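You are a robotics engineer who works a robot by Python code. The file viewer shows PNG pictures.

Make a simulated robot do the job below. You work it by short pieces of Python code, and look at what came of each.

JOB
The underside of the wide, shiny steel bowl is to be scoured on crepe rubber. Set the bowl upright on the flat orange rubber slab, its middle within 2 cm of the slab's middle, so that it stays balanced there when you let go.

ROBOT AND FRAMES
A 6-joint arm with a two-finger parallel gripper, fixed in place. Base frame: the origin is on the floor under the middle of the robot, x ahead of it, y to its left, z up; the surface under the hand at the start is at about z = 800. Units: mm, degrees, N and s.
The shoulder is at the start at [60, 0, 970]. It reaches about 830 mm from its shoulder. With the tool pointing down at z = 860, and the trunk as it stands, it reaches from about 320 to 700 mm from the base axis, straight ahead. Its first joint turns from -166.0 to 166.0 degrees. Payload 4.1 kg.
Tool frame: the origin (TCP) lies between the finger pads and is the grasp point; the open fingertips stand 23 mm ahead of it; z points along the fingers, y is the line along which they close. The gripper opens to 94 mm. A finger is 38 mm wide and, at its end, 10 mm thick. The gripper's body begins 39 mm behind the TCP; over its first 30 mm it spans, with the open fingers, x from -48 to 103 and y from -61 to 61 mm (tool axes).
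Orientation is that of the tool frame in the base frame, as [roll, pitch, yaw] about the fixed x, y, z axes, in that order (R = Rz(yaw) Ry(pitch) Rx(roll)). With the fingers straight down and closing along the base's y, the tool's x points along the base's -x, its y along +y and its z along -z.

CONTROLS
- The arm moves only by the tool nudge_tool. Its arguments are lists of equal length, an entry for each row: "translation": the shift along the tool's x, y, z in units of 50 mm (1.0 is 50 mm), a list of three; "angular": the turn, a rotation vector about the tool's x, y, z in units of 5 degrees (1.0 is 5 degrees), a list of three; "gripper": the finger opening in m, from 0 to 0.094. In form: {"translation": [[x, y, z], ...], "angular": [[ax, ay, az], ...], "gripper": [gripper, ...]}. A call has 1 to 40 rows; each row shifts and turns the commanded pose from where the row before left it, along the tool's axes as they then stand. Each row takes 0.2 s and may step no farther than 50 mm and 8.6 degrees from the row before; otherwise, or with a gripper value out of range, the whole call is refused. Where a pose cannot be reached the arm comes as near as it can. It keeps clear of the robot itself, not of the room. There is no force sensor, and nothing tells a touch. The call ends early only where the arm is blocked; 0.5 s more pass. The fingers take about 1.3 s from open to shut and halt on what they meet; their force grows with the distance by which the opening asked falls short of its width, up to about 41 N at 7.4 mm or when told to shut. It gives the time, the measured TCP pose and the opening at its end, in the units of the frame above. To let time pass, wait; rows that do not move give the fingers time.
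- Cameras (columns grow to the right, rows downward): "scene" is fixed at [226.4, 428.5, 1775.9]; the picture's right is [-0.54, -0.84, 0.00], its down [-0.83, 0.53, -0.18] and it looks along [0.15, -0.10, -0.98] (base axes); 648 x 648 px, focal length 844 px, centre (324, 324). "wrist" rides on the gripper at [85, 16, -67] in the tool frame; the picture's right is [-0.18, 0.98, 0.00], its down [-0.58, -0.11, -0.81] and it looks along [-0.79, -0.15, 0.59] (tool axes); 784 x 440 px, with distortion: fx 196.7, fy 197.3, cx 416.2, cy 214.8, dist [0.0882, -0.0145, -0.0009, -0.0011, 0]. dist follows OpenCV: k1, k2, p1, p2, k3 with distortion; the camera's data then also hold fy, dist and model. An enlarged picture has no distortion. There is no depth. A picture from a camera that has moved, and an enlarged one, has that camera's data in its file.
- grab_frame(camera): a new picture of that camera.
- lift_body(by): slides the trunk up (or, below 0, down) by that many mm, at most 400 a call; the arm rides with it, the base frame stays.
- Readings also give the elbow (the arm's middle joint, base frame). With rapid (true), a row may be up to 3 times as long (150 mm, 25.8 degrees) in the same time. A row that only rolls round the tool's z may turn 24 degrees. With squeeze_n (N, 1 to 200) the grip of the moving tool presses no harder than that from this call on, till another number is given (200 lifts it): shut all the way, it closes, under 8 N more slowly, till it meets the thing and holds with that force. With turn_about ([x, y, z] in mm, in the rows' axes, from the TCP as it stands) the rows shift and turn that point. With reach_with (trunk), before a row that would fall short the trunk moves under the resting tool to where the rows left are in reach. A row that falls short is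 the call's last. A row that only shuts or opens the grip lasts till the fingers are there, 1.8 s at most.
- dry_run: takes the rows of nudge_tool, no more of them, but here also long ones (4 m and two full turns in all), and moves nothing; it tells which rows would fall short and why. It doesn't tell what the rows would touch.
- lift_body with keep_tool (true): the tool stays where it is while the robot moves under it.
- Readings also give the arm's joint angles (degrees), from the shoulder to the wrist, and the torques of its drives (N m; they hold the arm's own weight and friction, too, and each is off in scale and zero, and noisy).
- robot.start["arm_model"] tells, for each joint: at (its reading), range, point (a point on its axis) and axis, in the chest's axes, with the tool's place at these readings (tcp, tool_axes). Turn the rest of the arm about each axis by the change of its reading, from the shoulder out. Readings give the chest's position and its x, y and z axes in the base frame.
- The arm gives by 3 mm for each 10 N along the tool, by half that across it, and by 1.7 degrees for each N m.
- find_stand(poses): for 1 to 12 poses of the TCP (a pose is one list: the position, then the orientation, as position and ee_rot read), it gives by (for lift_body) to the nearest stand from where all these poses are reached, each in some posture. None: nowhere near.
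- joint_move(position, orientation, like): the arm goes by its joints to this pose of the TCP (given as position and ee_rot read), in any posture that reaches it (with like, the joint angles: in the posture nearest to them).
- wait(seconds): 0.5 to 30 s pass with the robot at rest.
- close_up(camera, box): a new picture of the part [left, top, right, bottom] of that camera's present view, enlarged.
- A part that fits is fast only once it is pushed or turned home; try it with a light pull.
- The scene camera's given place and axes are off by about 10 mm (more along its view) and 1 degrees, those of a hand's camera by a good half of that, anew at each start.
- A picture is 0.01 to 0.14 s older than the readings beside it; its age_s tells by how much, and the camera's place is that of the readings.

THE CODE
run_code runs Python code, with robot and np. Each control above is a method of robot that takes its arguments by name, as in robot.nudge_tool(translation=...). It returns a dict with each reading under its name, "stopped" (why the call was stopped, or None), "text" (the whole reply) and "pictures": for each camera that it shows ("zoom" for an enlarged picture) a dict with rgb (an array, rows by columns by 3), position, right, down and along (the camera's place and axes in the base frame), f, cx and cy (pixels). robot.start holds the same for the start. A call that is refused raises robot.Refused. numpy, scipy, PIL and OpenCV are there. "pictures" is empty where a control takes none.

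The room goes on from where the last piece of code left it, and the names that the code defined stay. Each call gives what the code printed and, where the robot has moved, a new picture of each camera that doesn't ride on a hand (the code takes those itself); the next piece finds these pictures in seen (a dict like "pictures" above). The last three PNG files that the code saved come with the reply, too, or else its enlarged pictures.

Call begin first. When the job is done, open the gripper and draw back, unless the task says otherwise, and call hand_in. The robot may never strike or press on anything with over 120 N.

Request:
begin()

```text
The code runs in /workdir/runs/start0.
t: 0.0
position: [329.4, 372.3, 1027.6]
ee_rot: [-180.0, 0.0, -179.9]
finger_gap: 94.0
joint angles: [-54.0, 16.6, 0.0, 88.6, 0.0, 74.8, 54.0]
joint torques: [0.84, -12.23, 0.13, -7.45, 0.15, -0.16, 0.2]
elbow: [132.5, 104.2, 1258.8]
trunk travel left (down, up): [-400.0, 190.0]
chest position: [0.4, -0.1, 969.9]
chest axes: [[1.0, 0.0004, 0.0], [-0.0004, 1.0, -0.0001], [0.0, 0.0001, 1.0]]
at 0 s; pictures: scene
```

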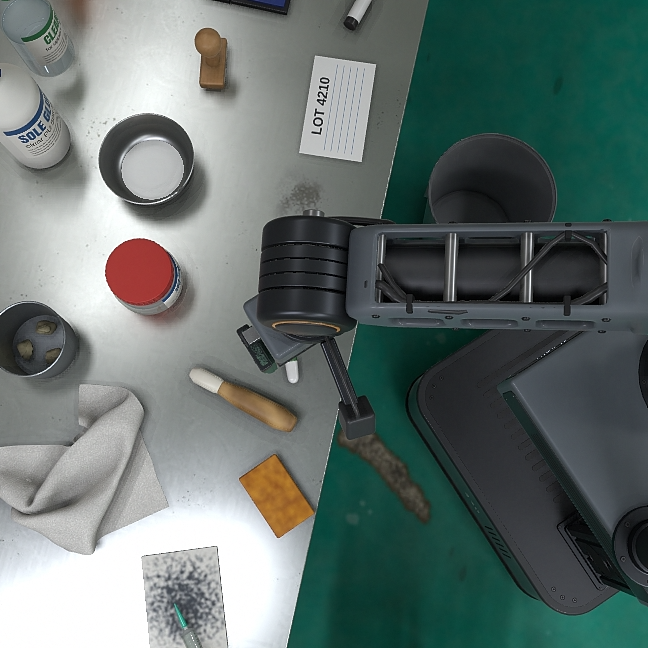

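```python
print(robot.start.keys())
print(robot.start['text'])
print(robot.start['arm_model'])
from PIL import Image
r=robot.grab_frame(camera='wrist')
p=r['pictures']['wrist']
print({k:v for k,v in p.items() if k!='rgb'})
Image.fromarray(p['rgb']).save('w.png')
r=robot.close_up(camera='scene',box=[70,85,230,245])
Image.fromarray(r['pictures']['zoom']['rgb']).save('z1.png')
print({k:v for k,v in r['pictures']['zoom'].items() if k!='rgb'})
r=robot.close_up(camera='scene',box=[200,420,360,580])
Image.fromarray(r['pictures']['zoom']['rgb']).save('z2.png')
print({k:v for k,v in robot.start['pictures']['scene'].items() if k!='rgb'})
```

```text
dict_keys(['stopped', 'text', 't', 'position', 'ee_rot', 'finger_gap', 'joint angles', 'joint torques', 'elbow', 'trunk travel left (down, up)', 'chest position', 'chest axes', 'pictures', 'arm_model'])
t: 0.0
position: [329.4, 372.3, 1027.6]
ee_rot: [-180.0, 0.0, -179.9]
finger_gap: 94.0
joint angles: [-54.0, 16.6, 0.0, 88.6, 0.0, 74.8, 54.0]
joint torques: [0.84, -12.23, 0.13, -7.45, 0.15, -0.16, 0.2]
elbow: [132.5, 104.2, 1258.8]
trunk travel left (down, up): [-400.0, 190.0]
chest position: [0.4, -0.1, 969.9]
chest axes: [[1.0, 0.0004, 0.0], [-0.0004, 1.0, -0.0001], [0.0, 0.0001, 1.0]]
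{'at': [-54.02, 16.57, 0.0, 88.64, 0.0, 74.78, 54.0], 'range': [[-164.0, 164.0], [-84.0, 118.0], [0.0, 0.0], [2.0, 147.0], [-164.0, 164.0], [-115.0, 115.0], [-172.0, 172.0]], 'point': [[60.0, -0.1, -160.8], [60.0, -0.1, 0.1], [75.7, 21.5, 89.8], [132.7, 100.0, 288.9], [199.4, 191.8, 295.6], [329.3, 370.7, 235.5], [329.3, 370.7, 165.5]], 'axis': [[0.0, 0.0001, -1.0], [-0.8093, 0.5875, 0.0001], [0.0, 0.0, 0.0], [-0.8093, 0.5875, 0.0001], [0.5669, 0.7809, -0.2624], [-0.8093, 0.5874, 0.0], [0.0, 0.0001, -1.0]], 'slides': [False, False, False, False, False, False, False], 'tcp': [329.3, 370.7, 58.5], 'tool_axes': [[-1.0, -0.0004, 0.0], [-0.0004, 1.0, 0.0001], [0.0, 0.0001, -1.0]]}
{'position': array([ 244.9,  389.9, 1094. ]), 'right': array([ 0.1843,  0.9828, -0.0017]), 'down': array([ 0.5814, -0.1078,  0.8064]), 'along': array([ 0.7924, -0.1496, -0.5913]), 'f': 196.7, 'cx': 416.2, 'cy': 214.8, 'fy': 197.3, 'dist': array([ 0.0882, -0.0145, -0.0009, -0.0011,  0.    ]), 'model': 'radial', 'age_s': 0.049}
{'position': array([ 226.4,  428.5, 1775.9]), 'right': array([-0.5412, -0.8409,  0.    ]), 'down': array([-0.8269,  0.5323, -0.1815]), 'along': array([ 0.1526, -0.0982, -0.9834]), 'f': 3417.4, 'cx': 1028.7, 'cy': 967.9, 'age_s': 0.047}
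{'position': array([ 226.4,  428.5, 1775.9]), 'right': array([-0.5412, -0.8409,  0.    ]), 'down': array([-0.8269,  0.5323, -0.1815]), 'along': array([ 0.1526, -0.0982, -0.9834]), 'f': 843.8, 'cx': 324.0, 'cy': 324.0, 'age_s': 0.047}
at 0 s; pictures: w.png, z1.png, z2.png
```

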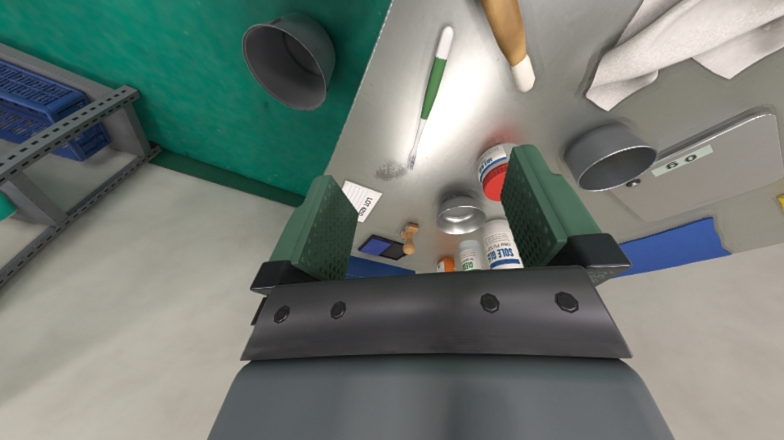

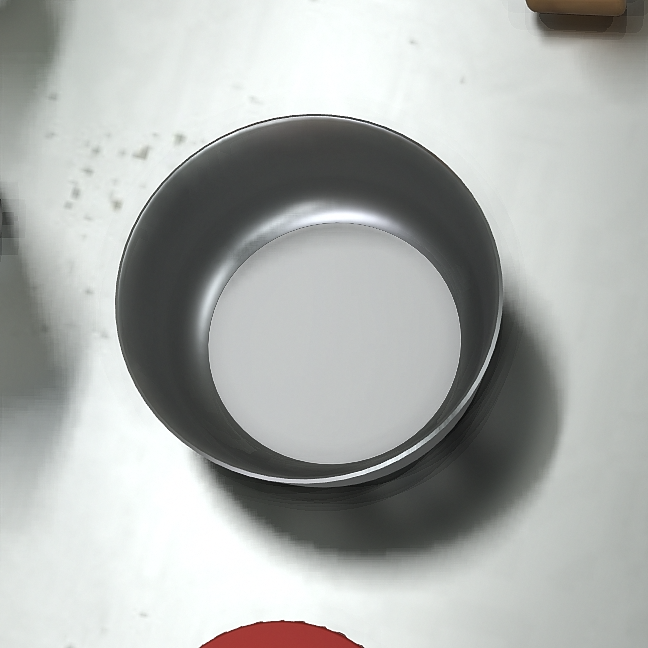

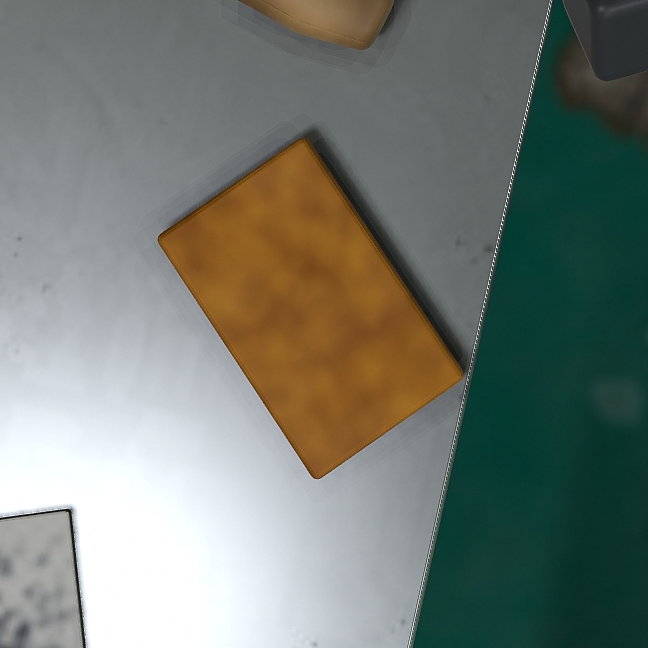

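```python
import cv2
from scipy.spatial.transform import Rotation as Rot
S=robot.start['pictures']['scene']
def ray(p,u,v):
    if 'dist' in p and p.get('dist') is not None and np.any(p['dist']):
        K=np.array([[p['f'],0,p['cx']],[0,p.get('fy',p['f']),p['cy']],[0,0,1]])
        x,y=cv2.undistortPointsIter(np.array([[[u,v]]],float),K,np.array(p['dist'],float),None,None,(3,100,1e-9))[0,0]
    else:
        x=(u-p['cx'])/p['f'];y=(v-p['cy'])/p.get('fy',p['f'])
    return p['along']+x*p['right']+y*p['down']
def onz(p,u,v,z):
    d=ray(p,u,v);return p['position']+d*(z-p['position'][2])/d[2]
def proj(p,X):
    X=np.atleast_2d(X)-p['position']
    M=np.array([p['right'],p['down'],p['along']]).T
    c=np.linalg.solve(M,X.T).T
    x=c[:,0]/c[:,2];y=c[:,1]/c[:,2]
    if 'dist' in p and p.get('dist') is not None:
        k1,k2,p1,p2,k3=p['dist'];r2=x*x+y*y;s=1+k1*r2+k2*r2*r2+k3*r2**3
        x,y=x*s+2*p1*x*y+p2*(r2+2*x*x),y*s+p1*(r2+2*y*y)+2*p2*x*y
    return np.c_[p['cx']+p['f']*x,p['cy']+p.get('fy',p['f'])*y]
for n,(u,v,z) in dict(bowlrim=(146.5,159,850),bowlL=(99,159,850),bowlR=(194,159,850),bowlbot=(152.6,169.7,802),slab=(276.5,496,815),s1=(275,454,815),s2=(239,479,815),s3=(278,538,815),s4=(314.5,513,815),jar=(140,271,870),cup=(28,338,860),bottle=(40,140,800),stamp=(213,70,800),e1=(428,0,800),e2=(287,648,800)).items():
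    print(n,onz(S,u,v,z).round(1))
r=robot.close_up(camera='scene',box=[0,220,200,420])
Image.fromarray(r['pictures']['zoom']['rgb']).save('z1.png')
r=robot.close_up(camera='wrist',box=[400,110,680,280])
Image.fromarray(r['pictures']['zoom']['rgb']).save('z2.png')
r=robot.close_up(camera='wrist',box=[425,180,505,250])
Image.fromarray(r['pictures']['zoom']['rgb']).save('z3.png')
```

```text
bowlrim [644.6 403.7 850. ]
bowlL [674.4 449.9 850. ]
bowlR [614.8 357.5 850. ]
bowlbot [650.5 403.2 802. ]
slab [240.1 482.8 815. ]
s1 [280.2 459.5 815. ]
s2 [278.6 508.2 815. ]
s3 [200.6 505.6 815. ]
s4 [201.5 457.1 815. ]
jar [527.  476.7 870. ]
cup [531.6 619.4 860. ]
bottle [759.  499.6 800. ]
stamp [723.1 273.2 800. ]
e1 [657.3  -5.4 800. ]
e2 [ 95.6 561.1 800. ]
at 0 s; pictures: z1.png, z2.png, z3.png
```

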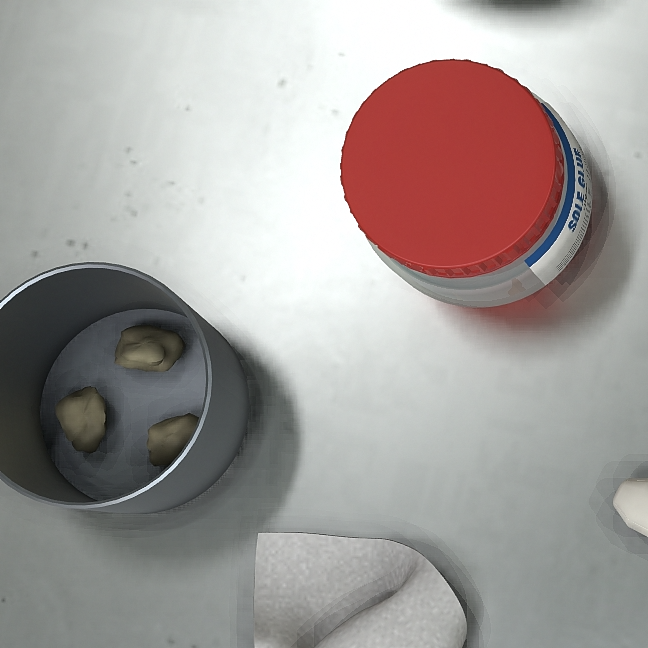

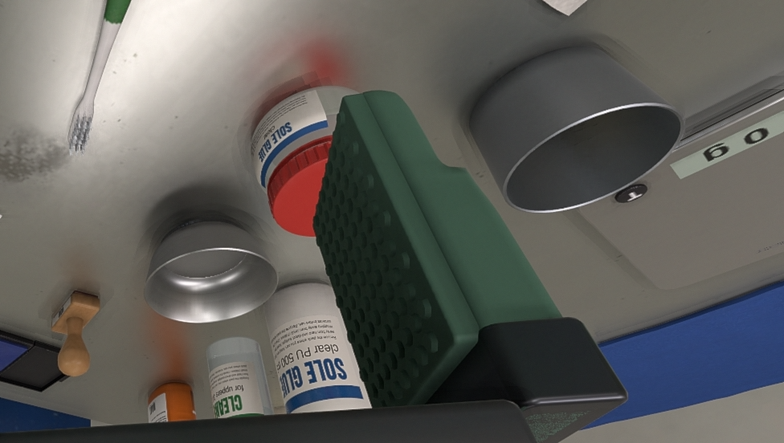

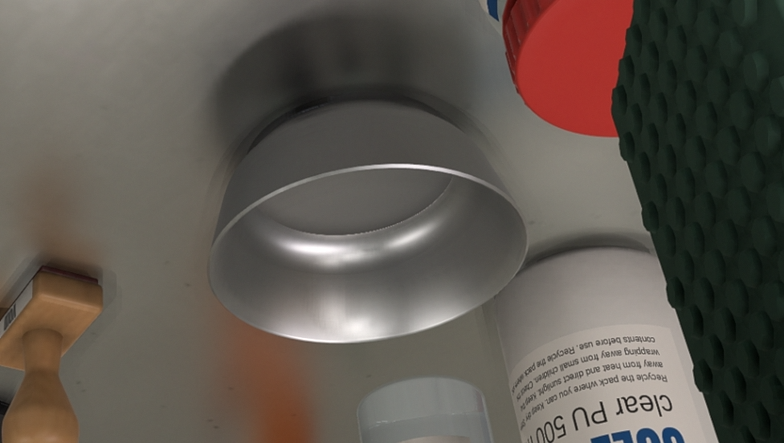

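```python
from scipy.optimize import least_squares
Zw=r['pictures']['zoom']
Zs=robot.close_up(camera='scene',box=[70,85,230,245])['pictures']['zoom']
print({k:v for k,v in Zw.items() if k!='rgb'})
ps=[(116,305),(312,114),(503,285),(310,482),(170,167),(440,158),(450,420),(170,432)]
pw=[(209,272),(389,165),(526,236),(360,342),(270,195),(470,177),(260,326),(470,305)]
def circres(p,pts,c,R):
    return [np.hypot(*(onz(p,u,v,c[2])[:2]-c[:2]))-R for u,v in pts]
f=least_squares(lambda x:circres(Zs,ps,x[:3],x[3])+circres(Zw,pw,x[:3],x[3]),[645,403,850,55]);print(f.x,f.fun.round(1))
for z in (830,840,850,860):
    for p,pts in((Zs,ps),(Zw,pw)):
        f=least_squares(lambda x:circres(p,pts,np.r_[x[:2],z],x[2]),[645,403,55]);print(z,f.x.round(1),np.abs(f.fun).max().round(1))
pb=[(208,345),(335,222),(461,340),(335,464)]
f=least_squares(lambda x:circres(Zs,pb,np.r_[x[:2],802],x[2]),[645,403,35]);print(f.x)
```

```text
{'position': array([ 244.9,  389.9, 1094. ]), 'right': array([ 0.1843,  0.9828, -0.0017]), 'down': array([ 0.5814, -0.1078,  0.8064]), 'along': array([ 0.7924, -0.1496, -0.5913]), 'f': 1253.1, 'cx': 85.5, 'cy': 220.1, 'age_s': 0.049}
[657.43752615 411.91343604 821.22847203  58.93762859] [ -9.3   4.7   6.   -6.9  -0.3   7.5   0.5 -11.   -8.8   3.5  10.6   1.6
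  -3.9   7.6  -7.3   5.3]
830 [655.  402.9  56.9] 1.2
830 [643.3 420.4  57.5] 1.7
840 [650.5 403.1  56.3] 1.2
840 [628.3 419.2  55.3] 1.7
850 [645.9 403.4  55.7] 1.1
850 [613.2 418.   53.1] 1.6
860 [641.4 403.7  55.1] 1.1
860 [598.1 416.9  50.9] 1.5
[650.67203067 403.03056515  38.06995063]
at 0 s; pictures: 008_zoom.png
```

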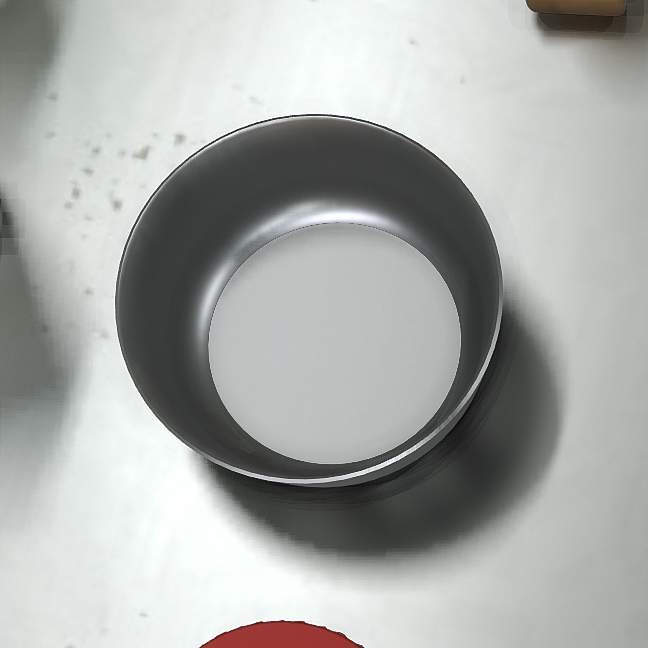

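```python
import pickle
state={'pos':np.array(robot.start['position'],float),'rot':np.array(robot.start['ee_rot'],float),'g':0.094}
def RR(rpy): return Rot.from_euler('xyz',rpy,degrees=True)
def upd(r):
    state['pos']=np.array(r['position'],float);state['rot']=np.array(r['ee_rot'],float);state['r']=r
    return r
def rows(p0,R0,p1,R1,step=30,astep=6,g=None):
    p0=np.array(p0,float);p1=np.array(p1,float)
    rv=(R0.inv()*R1).as_rotvec()
    n=int(max(1,np.ceil(np.linalg.norm(p1-p0)/step),np.ceil(np.degrees(np.linalg.norm(rv))/astep)))
    T=[];A=[]
    for i in range(n):
        Ri=R0*Rot.from_rotvec(rv*i/n)
        T.append((Ri.inv().apply((p1-p0)/n)/50).tolist());A.append((np.degrees(rv/n)/5).tolist())
    return dict(translation=T,angular=A,gripper=[state['g'] if g is None else g]*n)
def show(r):
    print('t',r['t'],'pos',r['position'],'rot',r['ee_rot'],'gap',r['finger_gap'],'stopped',r['stopped'],'\n  q',r['joint angles'],'tau',r['joint torques'],'chest',r['chest position'])
def go(p,R=None,step=30,astep=6,dry=False,**kw):
    R0=RR(state['rot'])
    if R is None:R=R0
    a=rows(state['pos'],R0,p,R,step,astep)
    if dry:
        print(robot.dry_run(**a)['text']);return
    n=len(a['gripper'])
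    for i in range(0,n,40):
        r=upd(robot.nudge_tool(**{k:v[i:i+40] for k,v in a.items()},**kw))
        if r['stopped']:break
    show(r);print('  err',(state['pos']-p).round(1),np.degrees((RR(state['rot'])*R.inv()).as_rotvec()).round(2))
    return r
def down(azx,tiltvec=None):
    a=np.radians(azx);x=np.array([np.cos(a),np.sin(a),0]);z=np.array([0,0,-1.]);y=np.cross(z,x)
    R=Rot.from_matrix(np.c_[x,y,z])
    return R if tiltvec is None else Rot.from_rotvec(np.radians(tiltvec))*R
views={}
def snap(name):
    r=robot.grab_frame(camera='wrist');p=r['pictures']['wrist']
    s=robot.grab_frame(camera='scene')['pictures']['scene']
    views[name]=dict(w=p,s=s,pos=state['pos'].copy(),rot=state['rot'].copy())
    Image.fromarray(p['rgb']).save(f'w_{name}.png')
    return p
def zoom(cam,box,name,view=None):
    z=robot.close_up(camera=cam,box=[int(b) for b in box])['pictures']['zoom']
    Image.fromarray(z['rgb']).save(name+'.png')
    zs[name]=dict(p=z,cam=cam,pos=state['pos'].copy(),rot=state['rot'].copy())
    return z
zs={'A_bowl':dict(p=Zw,cam='wrist',pos=state['pos'].copy(),rot=state['rot'].copy()),'S_bowl':dict(p=Zs,cam='scene')}
snap('A')
go([470,340,1000],down(215),dry=True)
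go([470,340,1000],down(215))
snap('B');
```

```text
every row is in reach
t 1.8 pos [469.3, 337.9, 1000.2] rot [179.9, 0.1, -145.1] gap 94.0 stopped None 
  q [-39.5, 31.7, 0.0, 71.2, 0.1, 77.1, 4.6] tau [0.81, -15.01, 0.3, -7.31, 0.17, -0.04, 0.14] chest [0.5, -0.2, 969.9]
  err [-0.7 -2.1  0.2] [ 0.14 -0.02 -0.1 ]
at 2 s; pictures: scene, w_A.png, w_B.png
```

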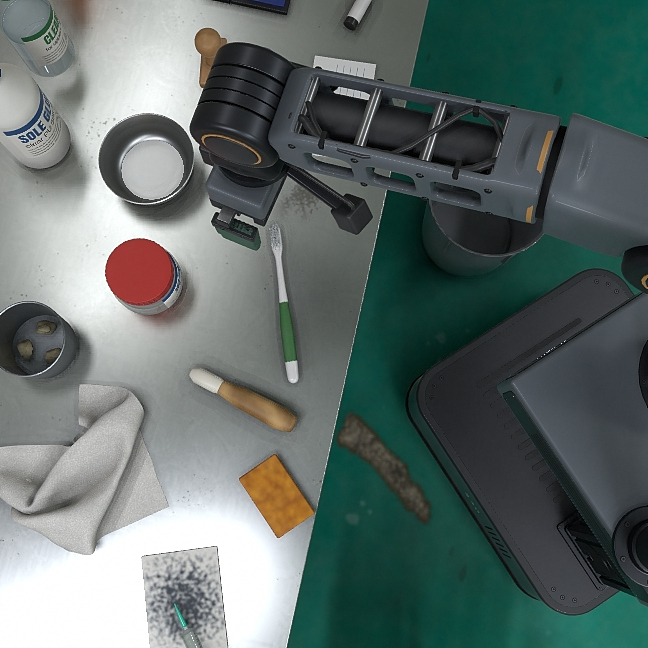

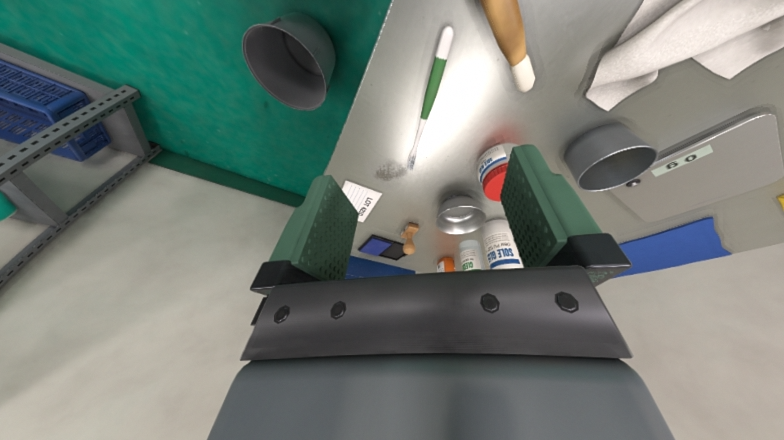

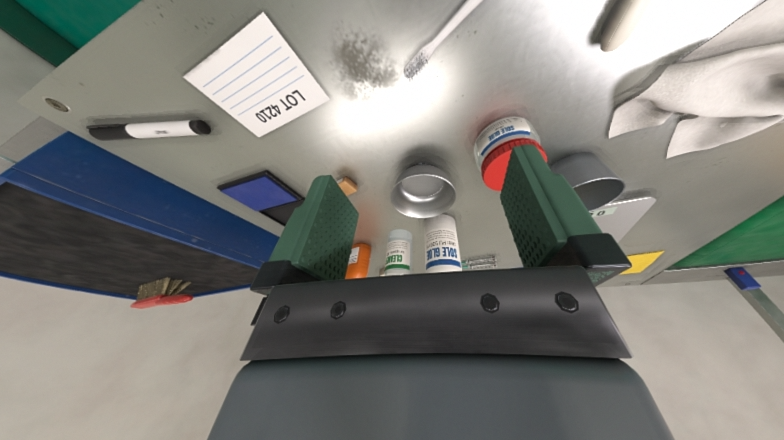

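```python
zoom('wrist',[355,140,495,230],'B_bowl')
zoom('wrist',[150,0,400,150],'B_card')
zoom('scene',[280,40,410,170],'S_card');
```

```text
at 2 s; pictures: B_bowl.png, B_card.png, S_card.png
```

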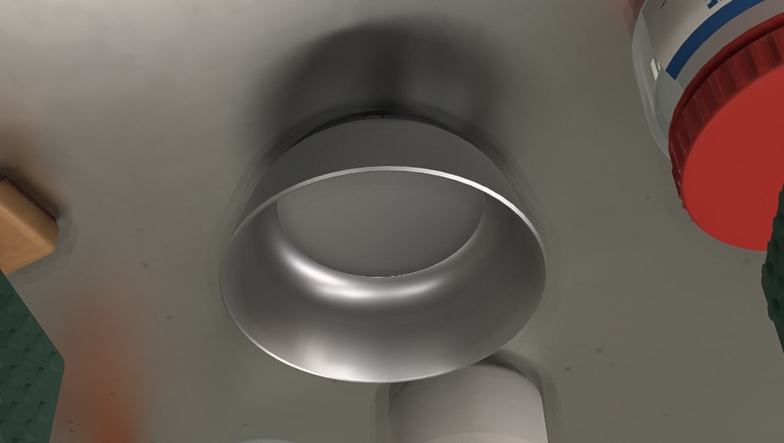

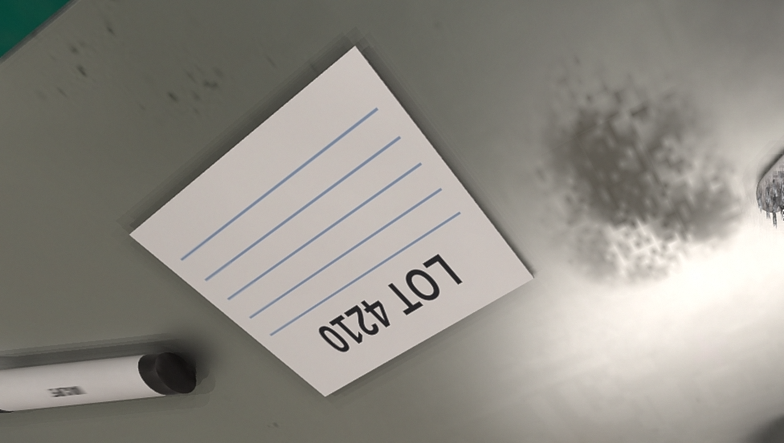

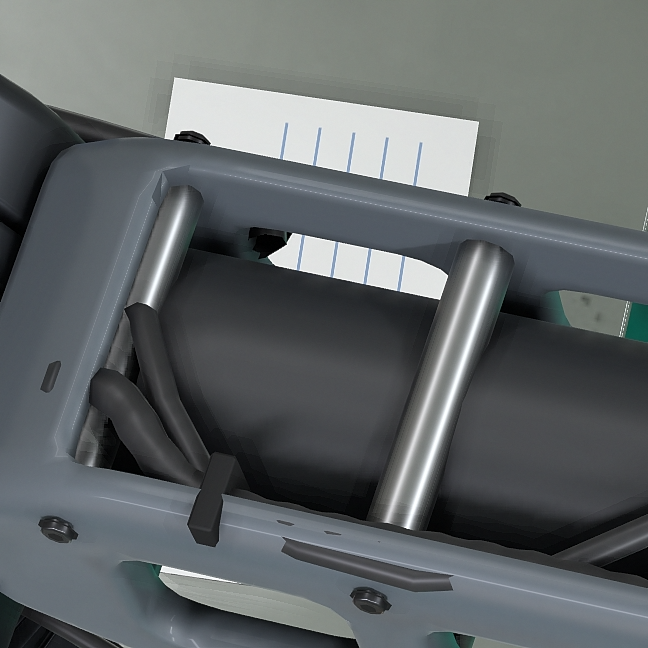

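```python
go([560,270,1000],down(290))
p=snap('C')
u,v=proj(p,[640,410,820])[0];print(u,v)
zoom('wrist',[u-70,v-45,u+70,v+45],'C_bowl');
```

```text
t 4.9 pos [560.3, 270.4, 999.8] rot [179.7, 0.0, -69.9] gap 94.0 stopped None 
  q [-28.4, 40.6, 0.0, 56.4, 0.0, 83.2, -81.7] tau [0.78, -17.15, 0.47, -7.49, 0.07, -0.06, 0.1] chest [0.4, -0.2, 969.9]
  err [ 0.3  0.4 -0.2] [-0.1   0.28  0.1 ]
350.1548929623449 167.34009922050464
at 5 s; pictures: scene, w_C.png, C_bowl.png
```

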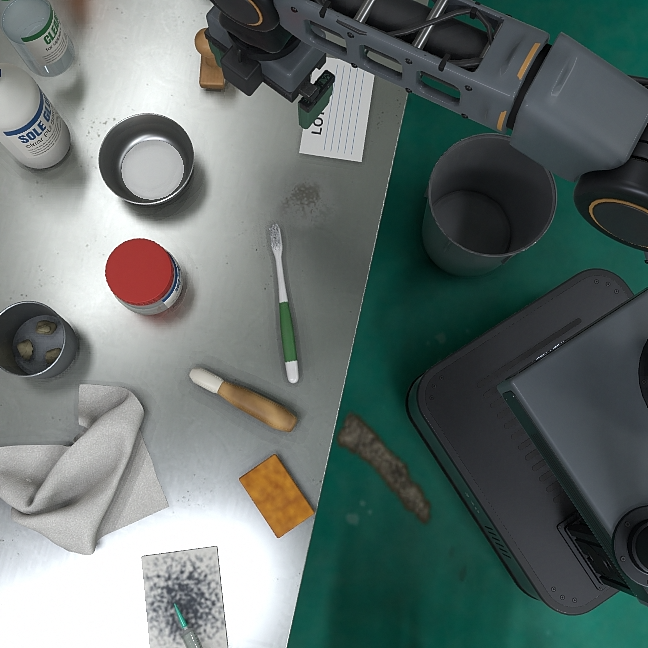

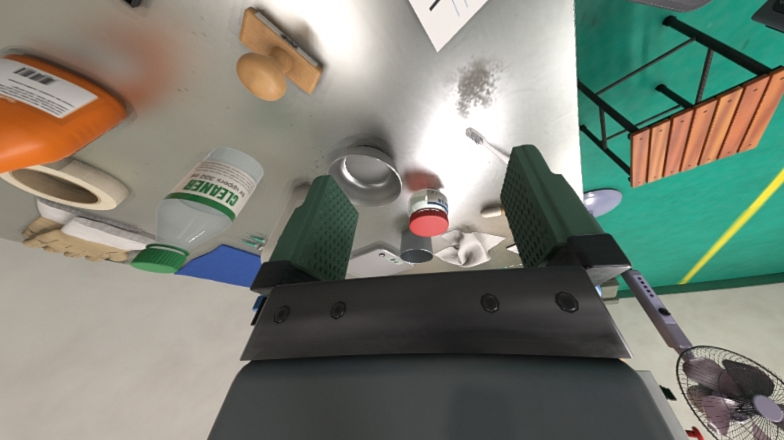

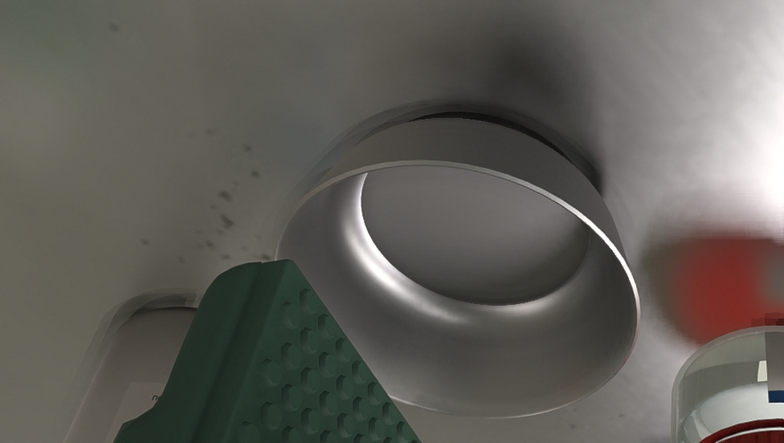

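```python
go([520,190,940],down(290))
p=snap('D')
zoom('wrist',[300,0,560,150],'D_card')
u,v=proj(p,[640,410,820])[0];print(u,v)
zoom('wrist',[u-50,v-30,u+60,v+32],'D_bowl');
```

```text
t 6.2 pos [521.4, 190.4, 941.1] rot [-179.8, -0.2, -69.9] gap 94.0 stopped None 
  q [-22.4, 28.0, 0.0, 87.3, -0.1, 64.5, -87.6] tau [0.34, -14.25, 0.04, -6.91, 0.01, -0.1, 0.19] chest [0.5, -0.0, 969.9]
  err [1.4 0.4 1.1] [-0.12 -0.26  0.1 ]
325.5934028970868 224.7873215250555
at 6 s; pictures: scene, w_D.png, D_card.png, D_bowl.png
```

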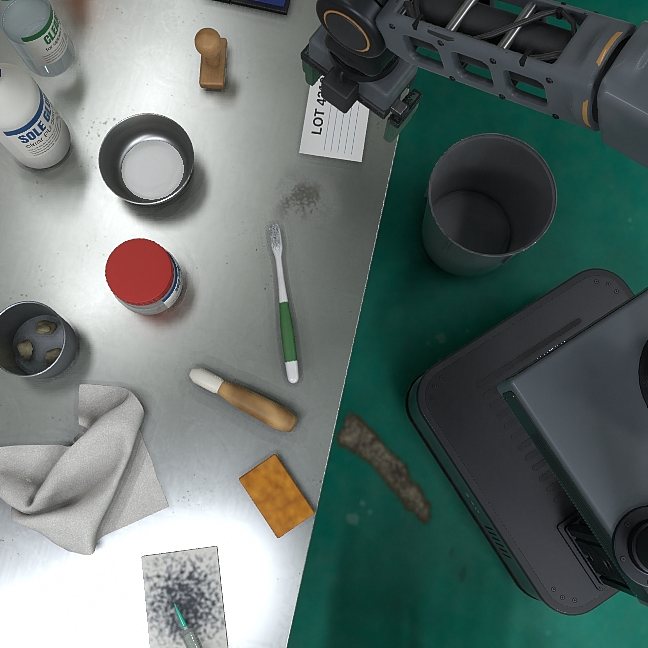

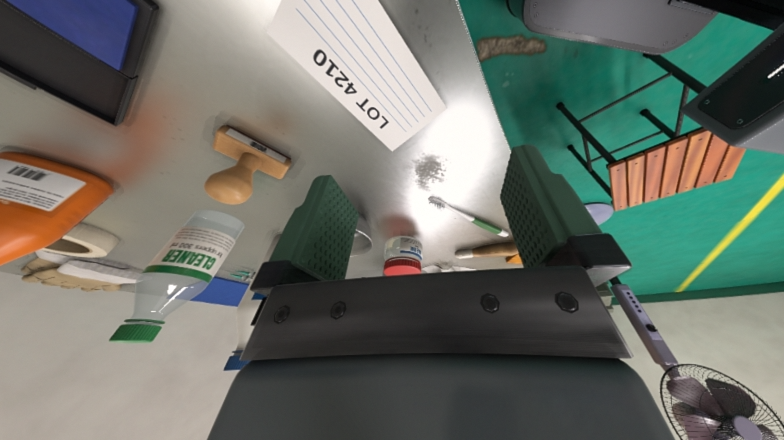

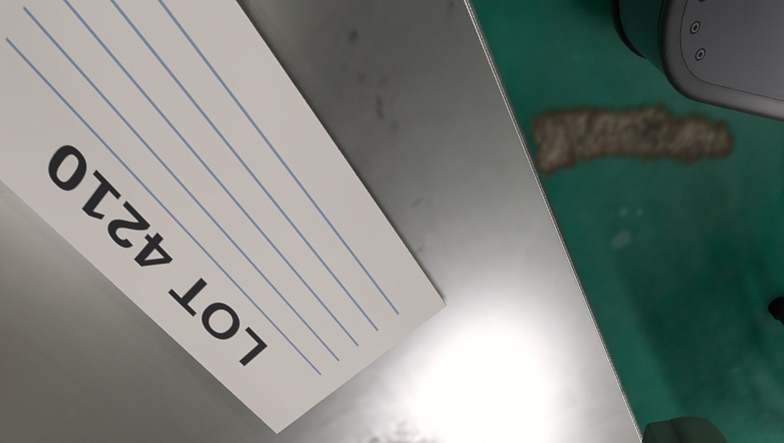

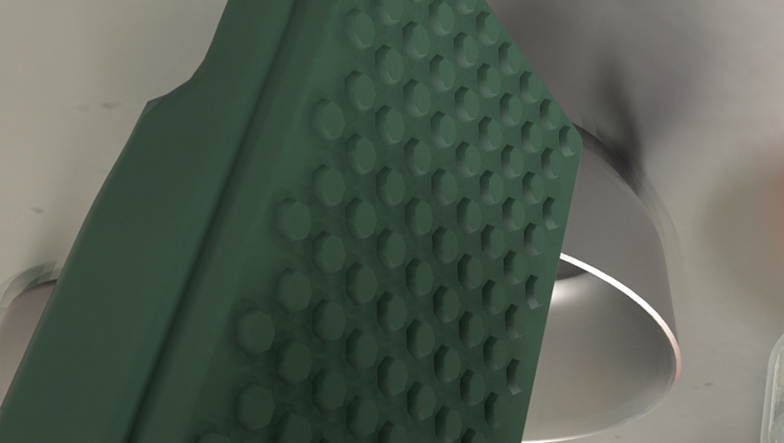

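```python
go([400,340,960],down(310))
go([300,420,900],down(320))
p=snap('E')
u,v=proj(p,[240,490,810])[0];print(u,v)
zoom('wrist',[u-80,v-45,u+80,v+45],'E_slab')
zoom('scene',[280,40,410,170],'S_card');
```

```text
t 8.1 pos [399.4, 340.1, 958.9] rot [-179.9, -0.3, -50.5] gap 94.0 stopped None 
  q [-45.2, 23.7, 0.0, 90.5, -0.3, 65.9, -84.4] tau [0.93, -13.27, 0.17, -6.98, 0.2, -0.02, 0.14] chest [0.4, -0.3, 969.9]
  err [-0.6  0.1 -1.1] [-0.17 -0.27 -0.5 ]
t 9.6 pos [299.8, 419.8, 901.8] rot [-179.9, 0.3, -39.9] gap 94.0 stopped None 
  q [-60.2, 28.0, 0.0, 94.4, 0.3, 57.4, -80.2] tau [1.05, -14.28, 0.45, -6.38, 0.21, -0.21, 0.03] chest [0.4, -0.3, 969.9]
  err [-0.2 -0.2  1.8] [0.27 0.17 0.1 ]
417.1792012370399 194.7415285197519
at 10 s; pictures: scene, w_E.png, E_slab.png, S_card.png
```

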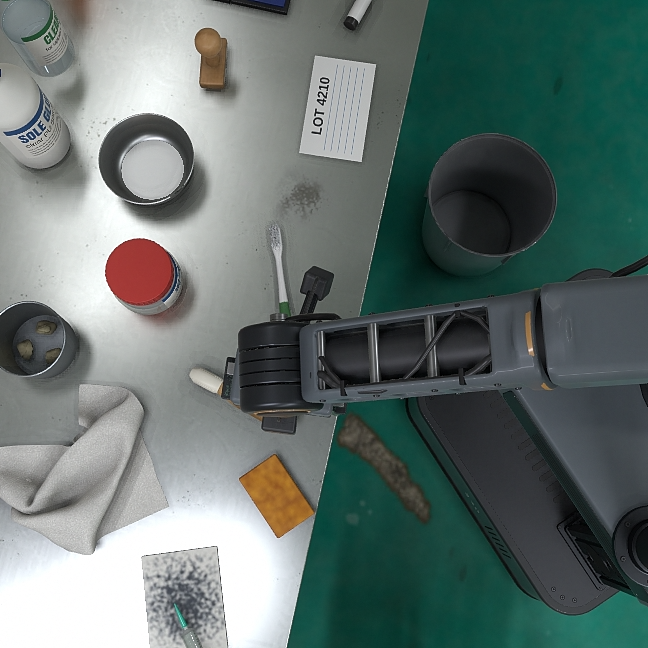

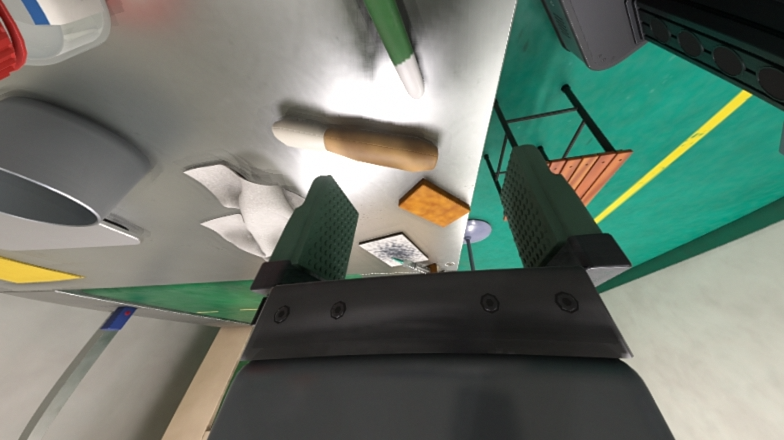

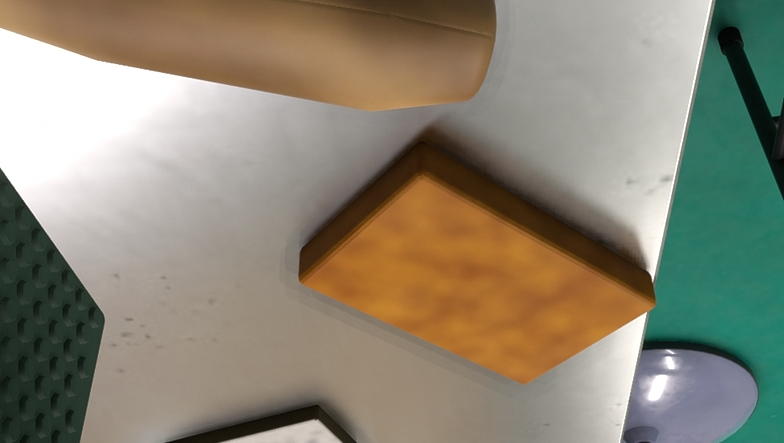

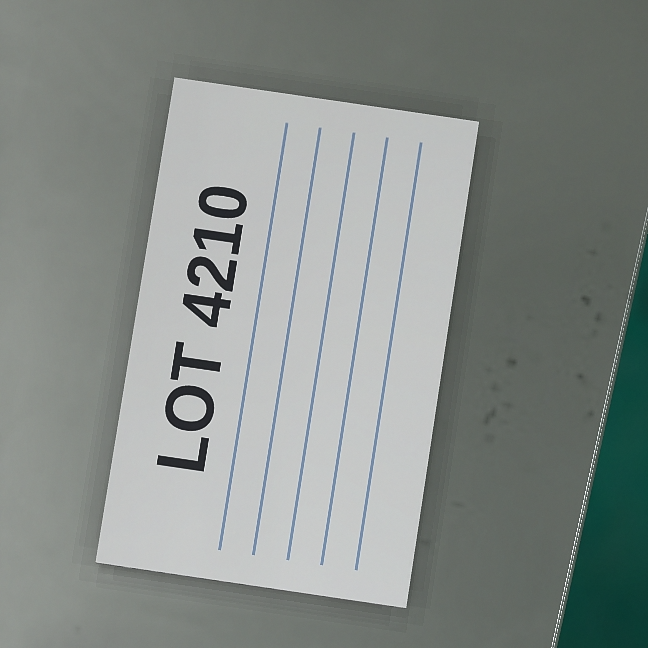

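```python
zoom('scene',[200,420,360,580],'S_slab')
go([215,455,900],down(250))
p=snap('F')
u,v=proj(p,[240,490,810])[0];print(u,v)
zoom('wrist',[u-100,v-56,u+100,v+56],'F_slab')
go([240,480,900],down(170))
p=snap('G')
u,v=proj(p,[240,490,810])[0];print(u,v)
zoom('wrist',[u-110,max(0,v-62),u+110,v+62],'G_slab')
import shutil
for n in ('S_slab','F_slab','G_slab'):Image.open(n+'.png').save(n+'.png')
```

```text
t 12.5 pos [214.7, 454.1, 900.4] rot [-179.9, -0.1, -109.6] gap 94.0 stopped None 
  q [-71.3, 27.7, 0.0, 95.2, 0.0, 57.2, 0.8] tau [0.64, -13.34, 0.55, -6.95, 0.1, -0.14, 0.21] chest [0.3, -0.2, 969.9]
  err [-0.3 -0.9  0.4] [-0.13 -0.06  0.4 ]
411.0780874066678 164.12097614832285
t 15.9 pos [239.2, 480.5, 900.2] rot [180.0, -0.3, 170.0] gap 94.0 stopped None 
  q [-69.4, 33.2, 0.0, 86.2, 0.4, 60.6, 79.2] tau [1.0, -15.15, 0.27, -6.94, 0.12, -0.07, 0.14] chest [0.3, -0.1, 969.9]
  err [-0.8  0.5  0.2] [0.05 0.3  0.  ]
426.28153293982746 120.52604153711845
at 16 s; pictures: scene, S_slab.png, F_slab.png, G_slab.png
```

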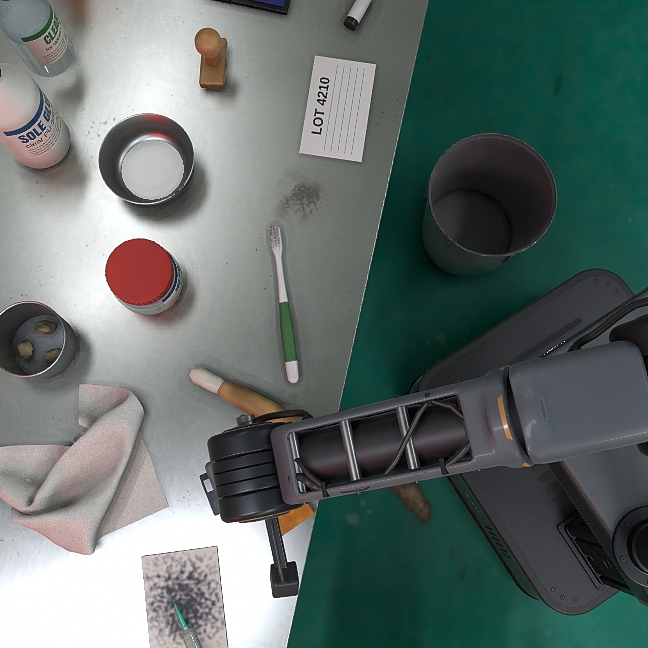

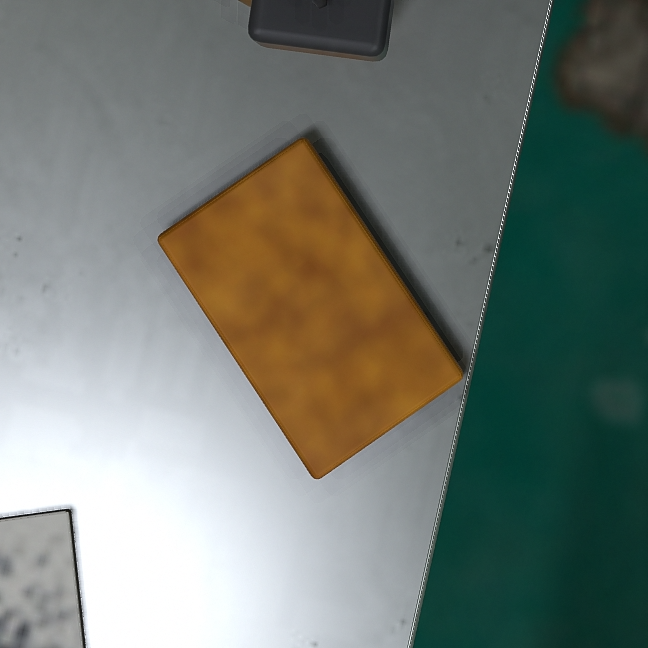

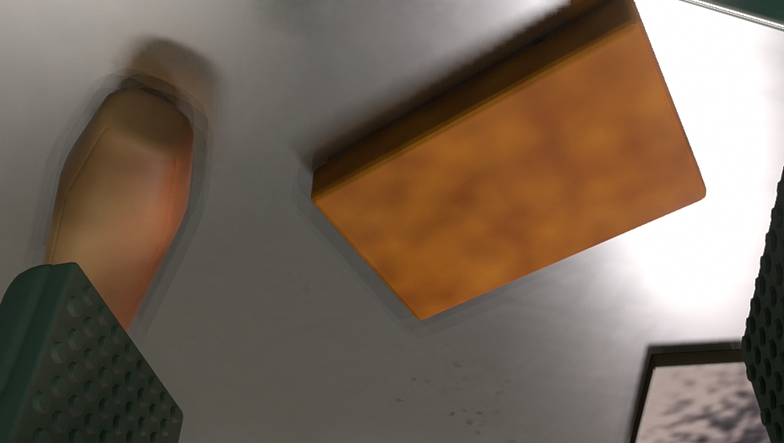

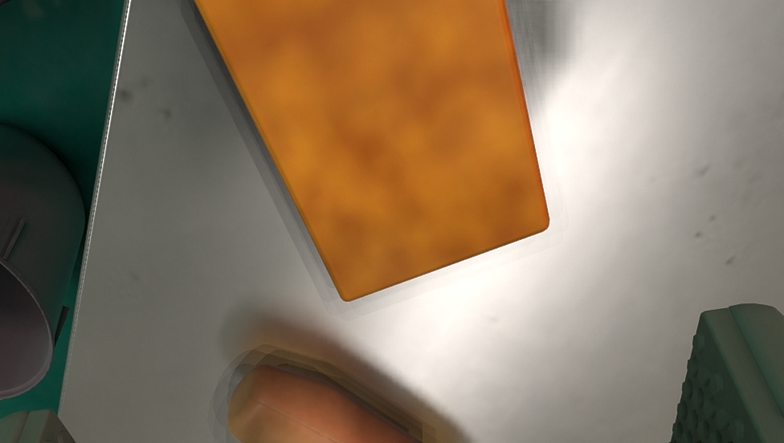

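```python
obs={
'S_card':dict(c1=(175,77.5),c2=(479,122),c3=(406.5,607.5),c4=(96,562),l1a=(287,123),l1b=(220,550),l5a=(421.5,142.5),l5b=(356.5,570)),
'B_card':dict(c4=(534,276),c3=(355,46),c2=(129,235),c1=(325,396),l1b=(460,212.5),l5b=(377,109),l1a=(271,335),l5a=(181.5,259.5)),
'D_card':dict(c4=(277,433),c3=(446,305),l1b=(320.5,375),l5b=(398,314),l1a=(7,39)),
'S_slab':dict(s1=(305,137),s2=(157,238),s3=(316,480),s4=(464,376)),
'E_slab':dict(s1=(423,173),s2=(299,281),s3=(525,384),s4=(657,304)),
'F_slab':dict(s1=(311,199),s2=(421,321),s3=(708,195),s4=(640,20)),
'G_slab':dict(s1=(344,303),s2=(551,229))}
rims={'S_bowl':ps,'A_bowl':pw,
'B_bowl':[(220,275),(385,168),(546,268),(380,382),(280,194),(490,193),(270,352),(500,349)],
'C_bowl':[(277,255),(420,162),(639,315),(500,416),(330,182),(560,203),(600,383)]}
def corr(z,x):
    p=dict(z['p'])
    if z['cam']=='wrist':
        R=RR(z['rot']);dt=R.apply(x[:3]);dR=Rot.from_rotvec(R.apply(np.radians(x[3:6])))
    else:
        dt=x[6:9];dR=Rot.from_rotvec(np.radians(x[9:12]))
    p['position']=p['position']+dt
    for k in('right','down','along'):p[k]=dR.apply(p[k])
    return p
names=sorted({k for o in obs.values() for k in o})
def unpack(x):
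    P={}
    for i,n in enumerate(names):P[n]=np.r_[x[18+2*i:20+2*i],x[13] if n[0]=='s' else x[12]]
    return P
def res(x):
    P=unpack(x);o=[]
    for v,d in obs.items():
        p=corr(zs[v],x)
        for n,uv in d.items():
            dist=np.dot(P[n]-p['position'],p['along'])
            o+=list((proj(p,P[n])[0]-uv)*dist/p['f']/0.8)
    for v,pts in rims.items():
        o+=list(np.array(circres(corr(zs[v],x),pts,x[14:17],x[17]))/1.5)
    o+=list(x[:3]/4)+list(x[3:6]/0.5)+list(x[6:9]/np.array([8,8,14]))+list(x[9:12]/0.8)
    return np.array(o)
x0=np.r_[np.zeros(12),800,812,640,410,840,56]
for n in names:
    v='S_slab' if n[0]=='s' else 'S_card'
    x0=np.r_[x0,onz(zs[v]['p'],*obs[v][n],805)[:2]]
f=least_squares(res,x0);X=f.x
np.set_printoptions(suppress=True,precision=2,linewidth=150)
sd=np.sqrt(np.diag(np.linalg.inv(f.jac.T@f.jac)))
print(X[:18]);print(sd[:18]);print(f.fun.round(1))
P=unpack(X);print(P)
slab=np.mean([P[k] for k in('s1','s2','s3','s4')],0);print('slab',slab)
pE=corr(zs['E_slab'],X)
f2=least_squares(lambda z:proj(pE,np.r_[P['s1'][:2],z])[0]-(423,140),[800]);print('slab bottom',f2.x,f2.fun)
```

```text
[  1.44  -3.21  -0.21  -0.19  -0.32   0.16  -7.7    8.75   2.3    0.1    1.17   0.2  806.47 816.94 616.34 415.37 850.48  54.33]
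[0.96 0.98 3.85 0.2  0.18 0.19 6.17 5.7  4.78 0.34 0.37 0.11 4.   3.96 0.63 0.68 4.08 0.33]
[-0.  -0.1  0.2 -0.3  0.   0.1 -0.   0.2  0.1 -0.1 -0.2 -0.   0.1 -0.1 -0.1 -0.  -0.6  0.6 -0.   0.1  0.4 -0.3  0.1 -0.2  0.  -0.1  0.2 -0.1 -0.1
 -0.2  0.1 -0.1  0.4  0.3  0.1 -0.   0.1 -0.1 -0.  -0.2 -0.2  0.3 -0.   0.4  0.1  0.3  0.1 -0.4 -0.3  0.  -0.1 -0.1 -0.3  0.3 -0.2 -0.5 -0.2 -0.3
  0.3 -0.4  0.3  0.1  0.7  0.3  0.2 -0.5  0.   0.7 -0.4  0.6  0.1  0.2  0.6  0.3  1.2  0.5  0.4  0.5 -0.1 -0.1 -0.4  0.6 -0.1 -0.3 -0.7 -1.8 -0.1
 -0.4  0.4  0.8 -0.4 -0.4 -0.3  1.4 -1.2  0.2  0.7 -1.  -0.2  0.2 -0.5  0.4 -0.8 -0.1 -0.4 -0.6  0.3 -1.   1.1  0.2  0.1  1.5  0.2]
{'c1': array([638.19, 171.32, 806.47]), 'c2': array([588.19, 113.9 , 806.47]), 'c3': array([492.28, 197.7 , 806.47]), 'c4': array([542.19, 255.07, 806.47]), 'l1a': array([613.25, 154.34, 806.47]), 'l1b': array([528.94, 228.1 , 806.47]), 'l5a': array([591.16, 129.04, 806.47]), 'l5b': array([506.88, 202.8 , 806.47]), 's1': array([252.48, 469.81, 816.94]), 's2': array([251.11, 518.76, 816.94]), 's3': array([172.8 , 516.05, 816.94]), 's4': array([174.34, 467.48, 816.94])}
slab [212.68 493.02 816.94]
slab bottom [806.88] [-1.52  0.05]
at 16 s; pictures: none, as the robot has not moved
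```

```python
Sc=corr(dict(p=S,cam='scene'),X)
for n,(u,v,z) in dict(jar=(140,271,875),cup=(28,338,865),bottle=(40,140,806),stamp=(213,70,806),knob=(208,41,870),h1=(296,422,820),h2=(192,374,815),e1=(428,0,806),e2=(287,648,806)).items():
    print(n,onz(Sc,u,v,z).round(1))
go([300,420,960],down(200))
az=36.7;er=np.array([np.cos(np.radians(az)),np.sin(np.radians(az)),0]);et=np.array([-er[1],er[0],0])
R=down(az+180,-20*et);print(R.as_matrix())
go([470,315,960],down(az+180))
go([505,335,880],R)
p=snap('H')
pc=corr(dict(p=p,cam='wrist',rot=state['rot']),X)
u,v=proj(pc,[616,415,830])[0];print(u,v)
zoom('wrist',[u-90,v-50,u+90,v+50],'H_bowl');
```

```text
jar [498.  487.5 875. ]
cup [501.9 629.  865. ]
bottle [723.6 510.7 806. ]
stamp [689.2 287.4 806. ]
knob [691.8 283.6 870. ]
h1 [270.2 431.  820. ]
h2 [380.7 502.1 815. ]
e1 [625.6  12.2 806. ]
e2 [ 67.7 570.9 806. ]
t 17.6 pos [299.2, 420.0, 959.5] rot [-179.7, 0.3, -160.0] gap 94.0 stopped None 
  q [-60.4, 24.1, 0.0, 89.9, -0.3, 65.9, 40.4] tau [0.74, -13.3, 1.0, -6.98, 0.03, -0.12, 0.18] chest [0.3, 0.1, 969.9]
  err [-0.8  0.  -0.5] [-0.18 -0.38 -0.  ]
[[-0.75 -0.6   0.27]
 [-0.56  0.8   0.2 ]
 [-0.34  0.   -0.94]]
t 19.4 pos [470.1, 314.7, 958.6] rot [179.6, -0.3, -143.5] gap 94.0 stopped None 
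  q [-37.3, 30.5, 0.0, 80.0, 0.5, 69.6, 0.6] tau [0.7, -15.43, 0.44, -6.37, 0.02, -0.21, 0.13] chest [0.2, -0.0, 969.9]
  err [ 0.1 -0.3 -1.4] [ 0.14  0.48 -0.2 ]
t 20.7 pos [504.5, 335.2, 879.9] rot [-179.8, 20.1, -143.1] gap 94.0 stopped None 
  q [-37.1, 33.0, 0.0, 92.3, -0.5, 34.5, 0.6] tau [1.02, -14.78, 0.77, -6.77, 0.09, -0.43, 0.13] chest [0.5, -0.1, 969.9]
  err [-0.5  0.2 -0.1] [-0.09 -0.19  0.13]
431.19926233425565 203.0074340931256
at 21 s; pictures: scene, w_H.png, H_bowl.png
```

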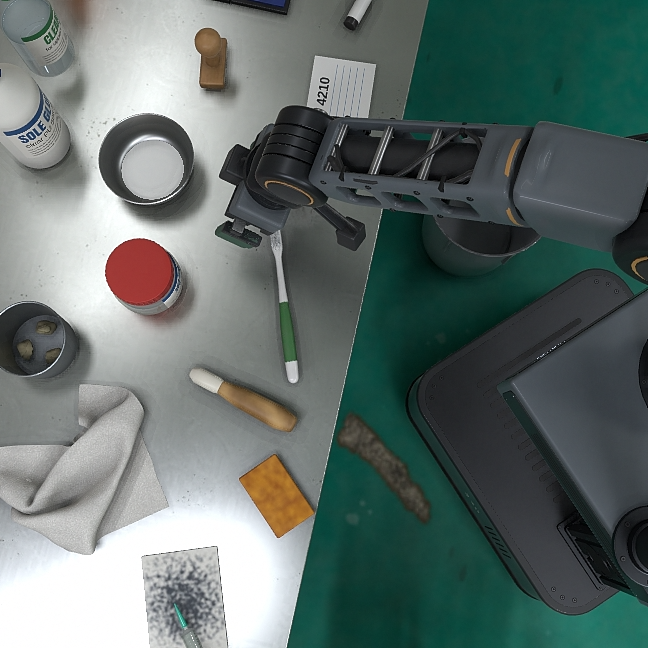

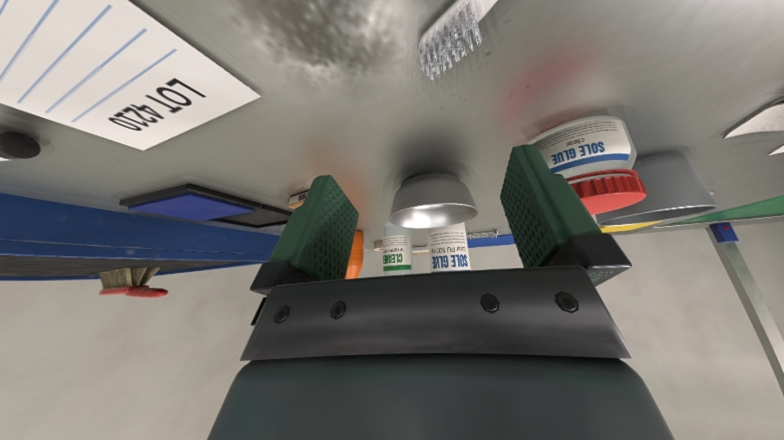

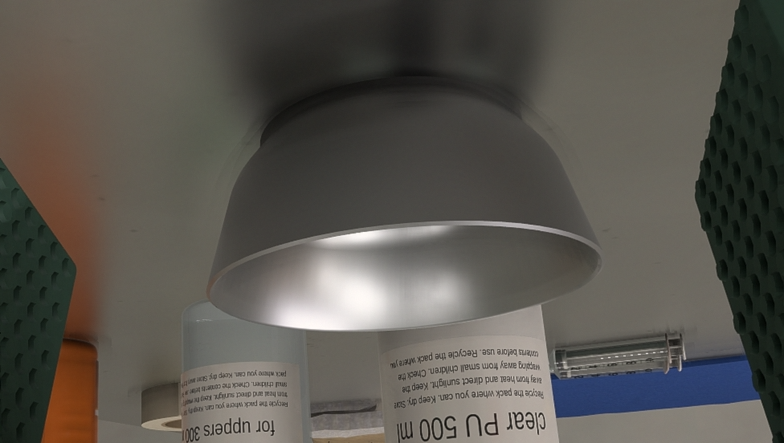

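```python
rims['H_bowl']=[(207,292),(603,259),(440,222),(390,330),(300,240),(540,228),(280,324),(540,301)]
obs['H_full']=dict(c4=(261.5,96.5),c1=(143.5,150))
zs['H_full']=dict(p=views['H']['w'],cam='wrist',rot=views['H']['rot'],pos=views['H']['pos'])
f=least_squares(res,X);X=f.x
sd=np.sqrt(np.diag(np.linalg.inv(f.jac.T@f.jac)))
print(X[:18]);print(sd[:18]);print(f.fun.round(1))
P=unpack(X);slab=np.mean([P[k] for k in('s1','s2','s3','s4')],0);print('slab',slab)
pH=corr(zs['H_bowl'],X);c=X[14:17]
for uv in [(208,285),(217,245),(225,212),(234,183),(246,162),(260,148),(262,132),(600,250),(582,213),(565,178),(553,153),(537,133),(522,119),(518,103)]:
    d=ray(pH,*uv);o=pH['position'];t=np.dot(c[:2]-o[:2],d[:2])/np.dot(d[:2],d[:2]);q=o+t*d
    print(uv,'r',np.hypot(*(q[:2]-c[:2])).round(1),'z',q[2].round(1))
```

```text
[  1.28  -3.31   2.27  -0.18  -0.24   0.1   -7.18  10.    -0.4    0.02   1.2    0.21 803.78 814.26 616.28 415.57 847.5   54.3 ]
[0.81 0.79 1.73 0.16 0.12 0.17 6.14 5.51 3.05 0.33 0.36 0.1  1.63 1.76 0.55 0.54 1.36 0.31]
[ 0.2 -0.   0.2 -0.4  0.1  0.  -0.1  0.2  0.  -0.2 -0.2 -0.1  0.1 -0.2 -0.  -0.1 -0.4  0.6  0.1  0.1  0.4 -0.3 -0.1 -0.5  0.1 -0.1  0.3 -0.1 -0.1
 -0.2  0.2 -0.1  0.3  0.4  0.  -0.1  0.1 -0.2 -0.  -0.3 -0.1  0.2 -0.1  0.4  0.1  0.3  0.1 -0.4 -0.4 -0.  -0.2 -0.1 -0.3  0.3 -0.2 -0.4 -0.3 -0.2
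  0.3 -0.4  0.3  0.1  0.7  0.2  0.2 -0.5  0.   0.7 -0.4  0.6 -0.1 -0.1  0.2  0.5  0.   0.4  0.6  0.3  1.2  0.6  0.4  0.4 -0.1 -0.  -0.4  0.4 -0.1
 -0.3 -0.8 -1.8  0.  -0.5  0.4  0.9 -0.4 -0.4 -0.2  1.4 -1.1  0.2  0.8 -1.  -0.1  0.2 -0.5  0.3  0.4 -0.2  1.4  0.3 -0.5 -1.7 -0.5  0.3 -0.8  0.6
 -0.4 -0.5  0.2 -0.9  1.2 -0.   0.   1.5  0.3]
slab [212.66 492.97 814.26]
(208, 285) r 54.4 z 845.3
(217, 245) r 51.6 z 833.6
(225, 212) r 49.1 z 823.6
(234, 183) r 46.2 z 814.5
(246, 162) r 42.5 z 807.8
(260, 148) r 38.2 z 803.1
(262, 132) r 37.4 z 798.0
(600, 250) r 54.4 z 845.6
(582, 213) r 51.3 z 834.4
(565, 178) r 48.3 z 823.3
(553, 153) r 46.2 z 815.2
(537, 133) r 42.6 z 808.1
(522, 119) r 39.1 z 802.8
(518, 103) r 38.6 z 797.6
at 21 s; pictures: none, as the robot has not moved
```

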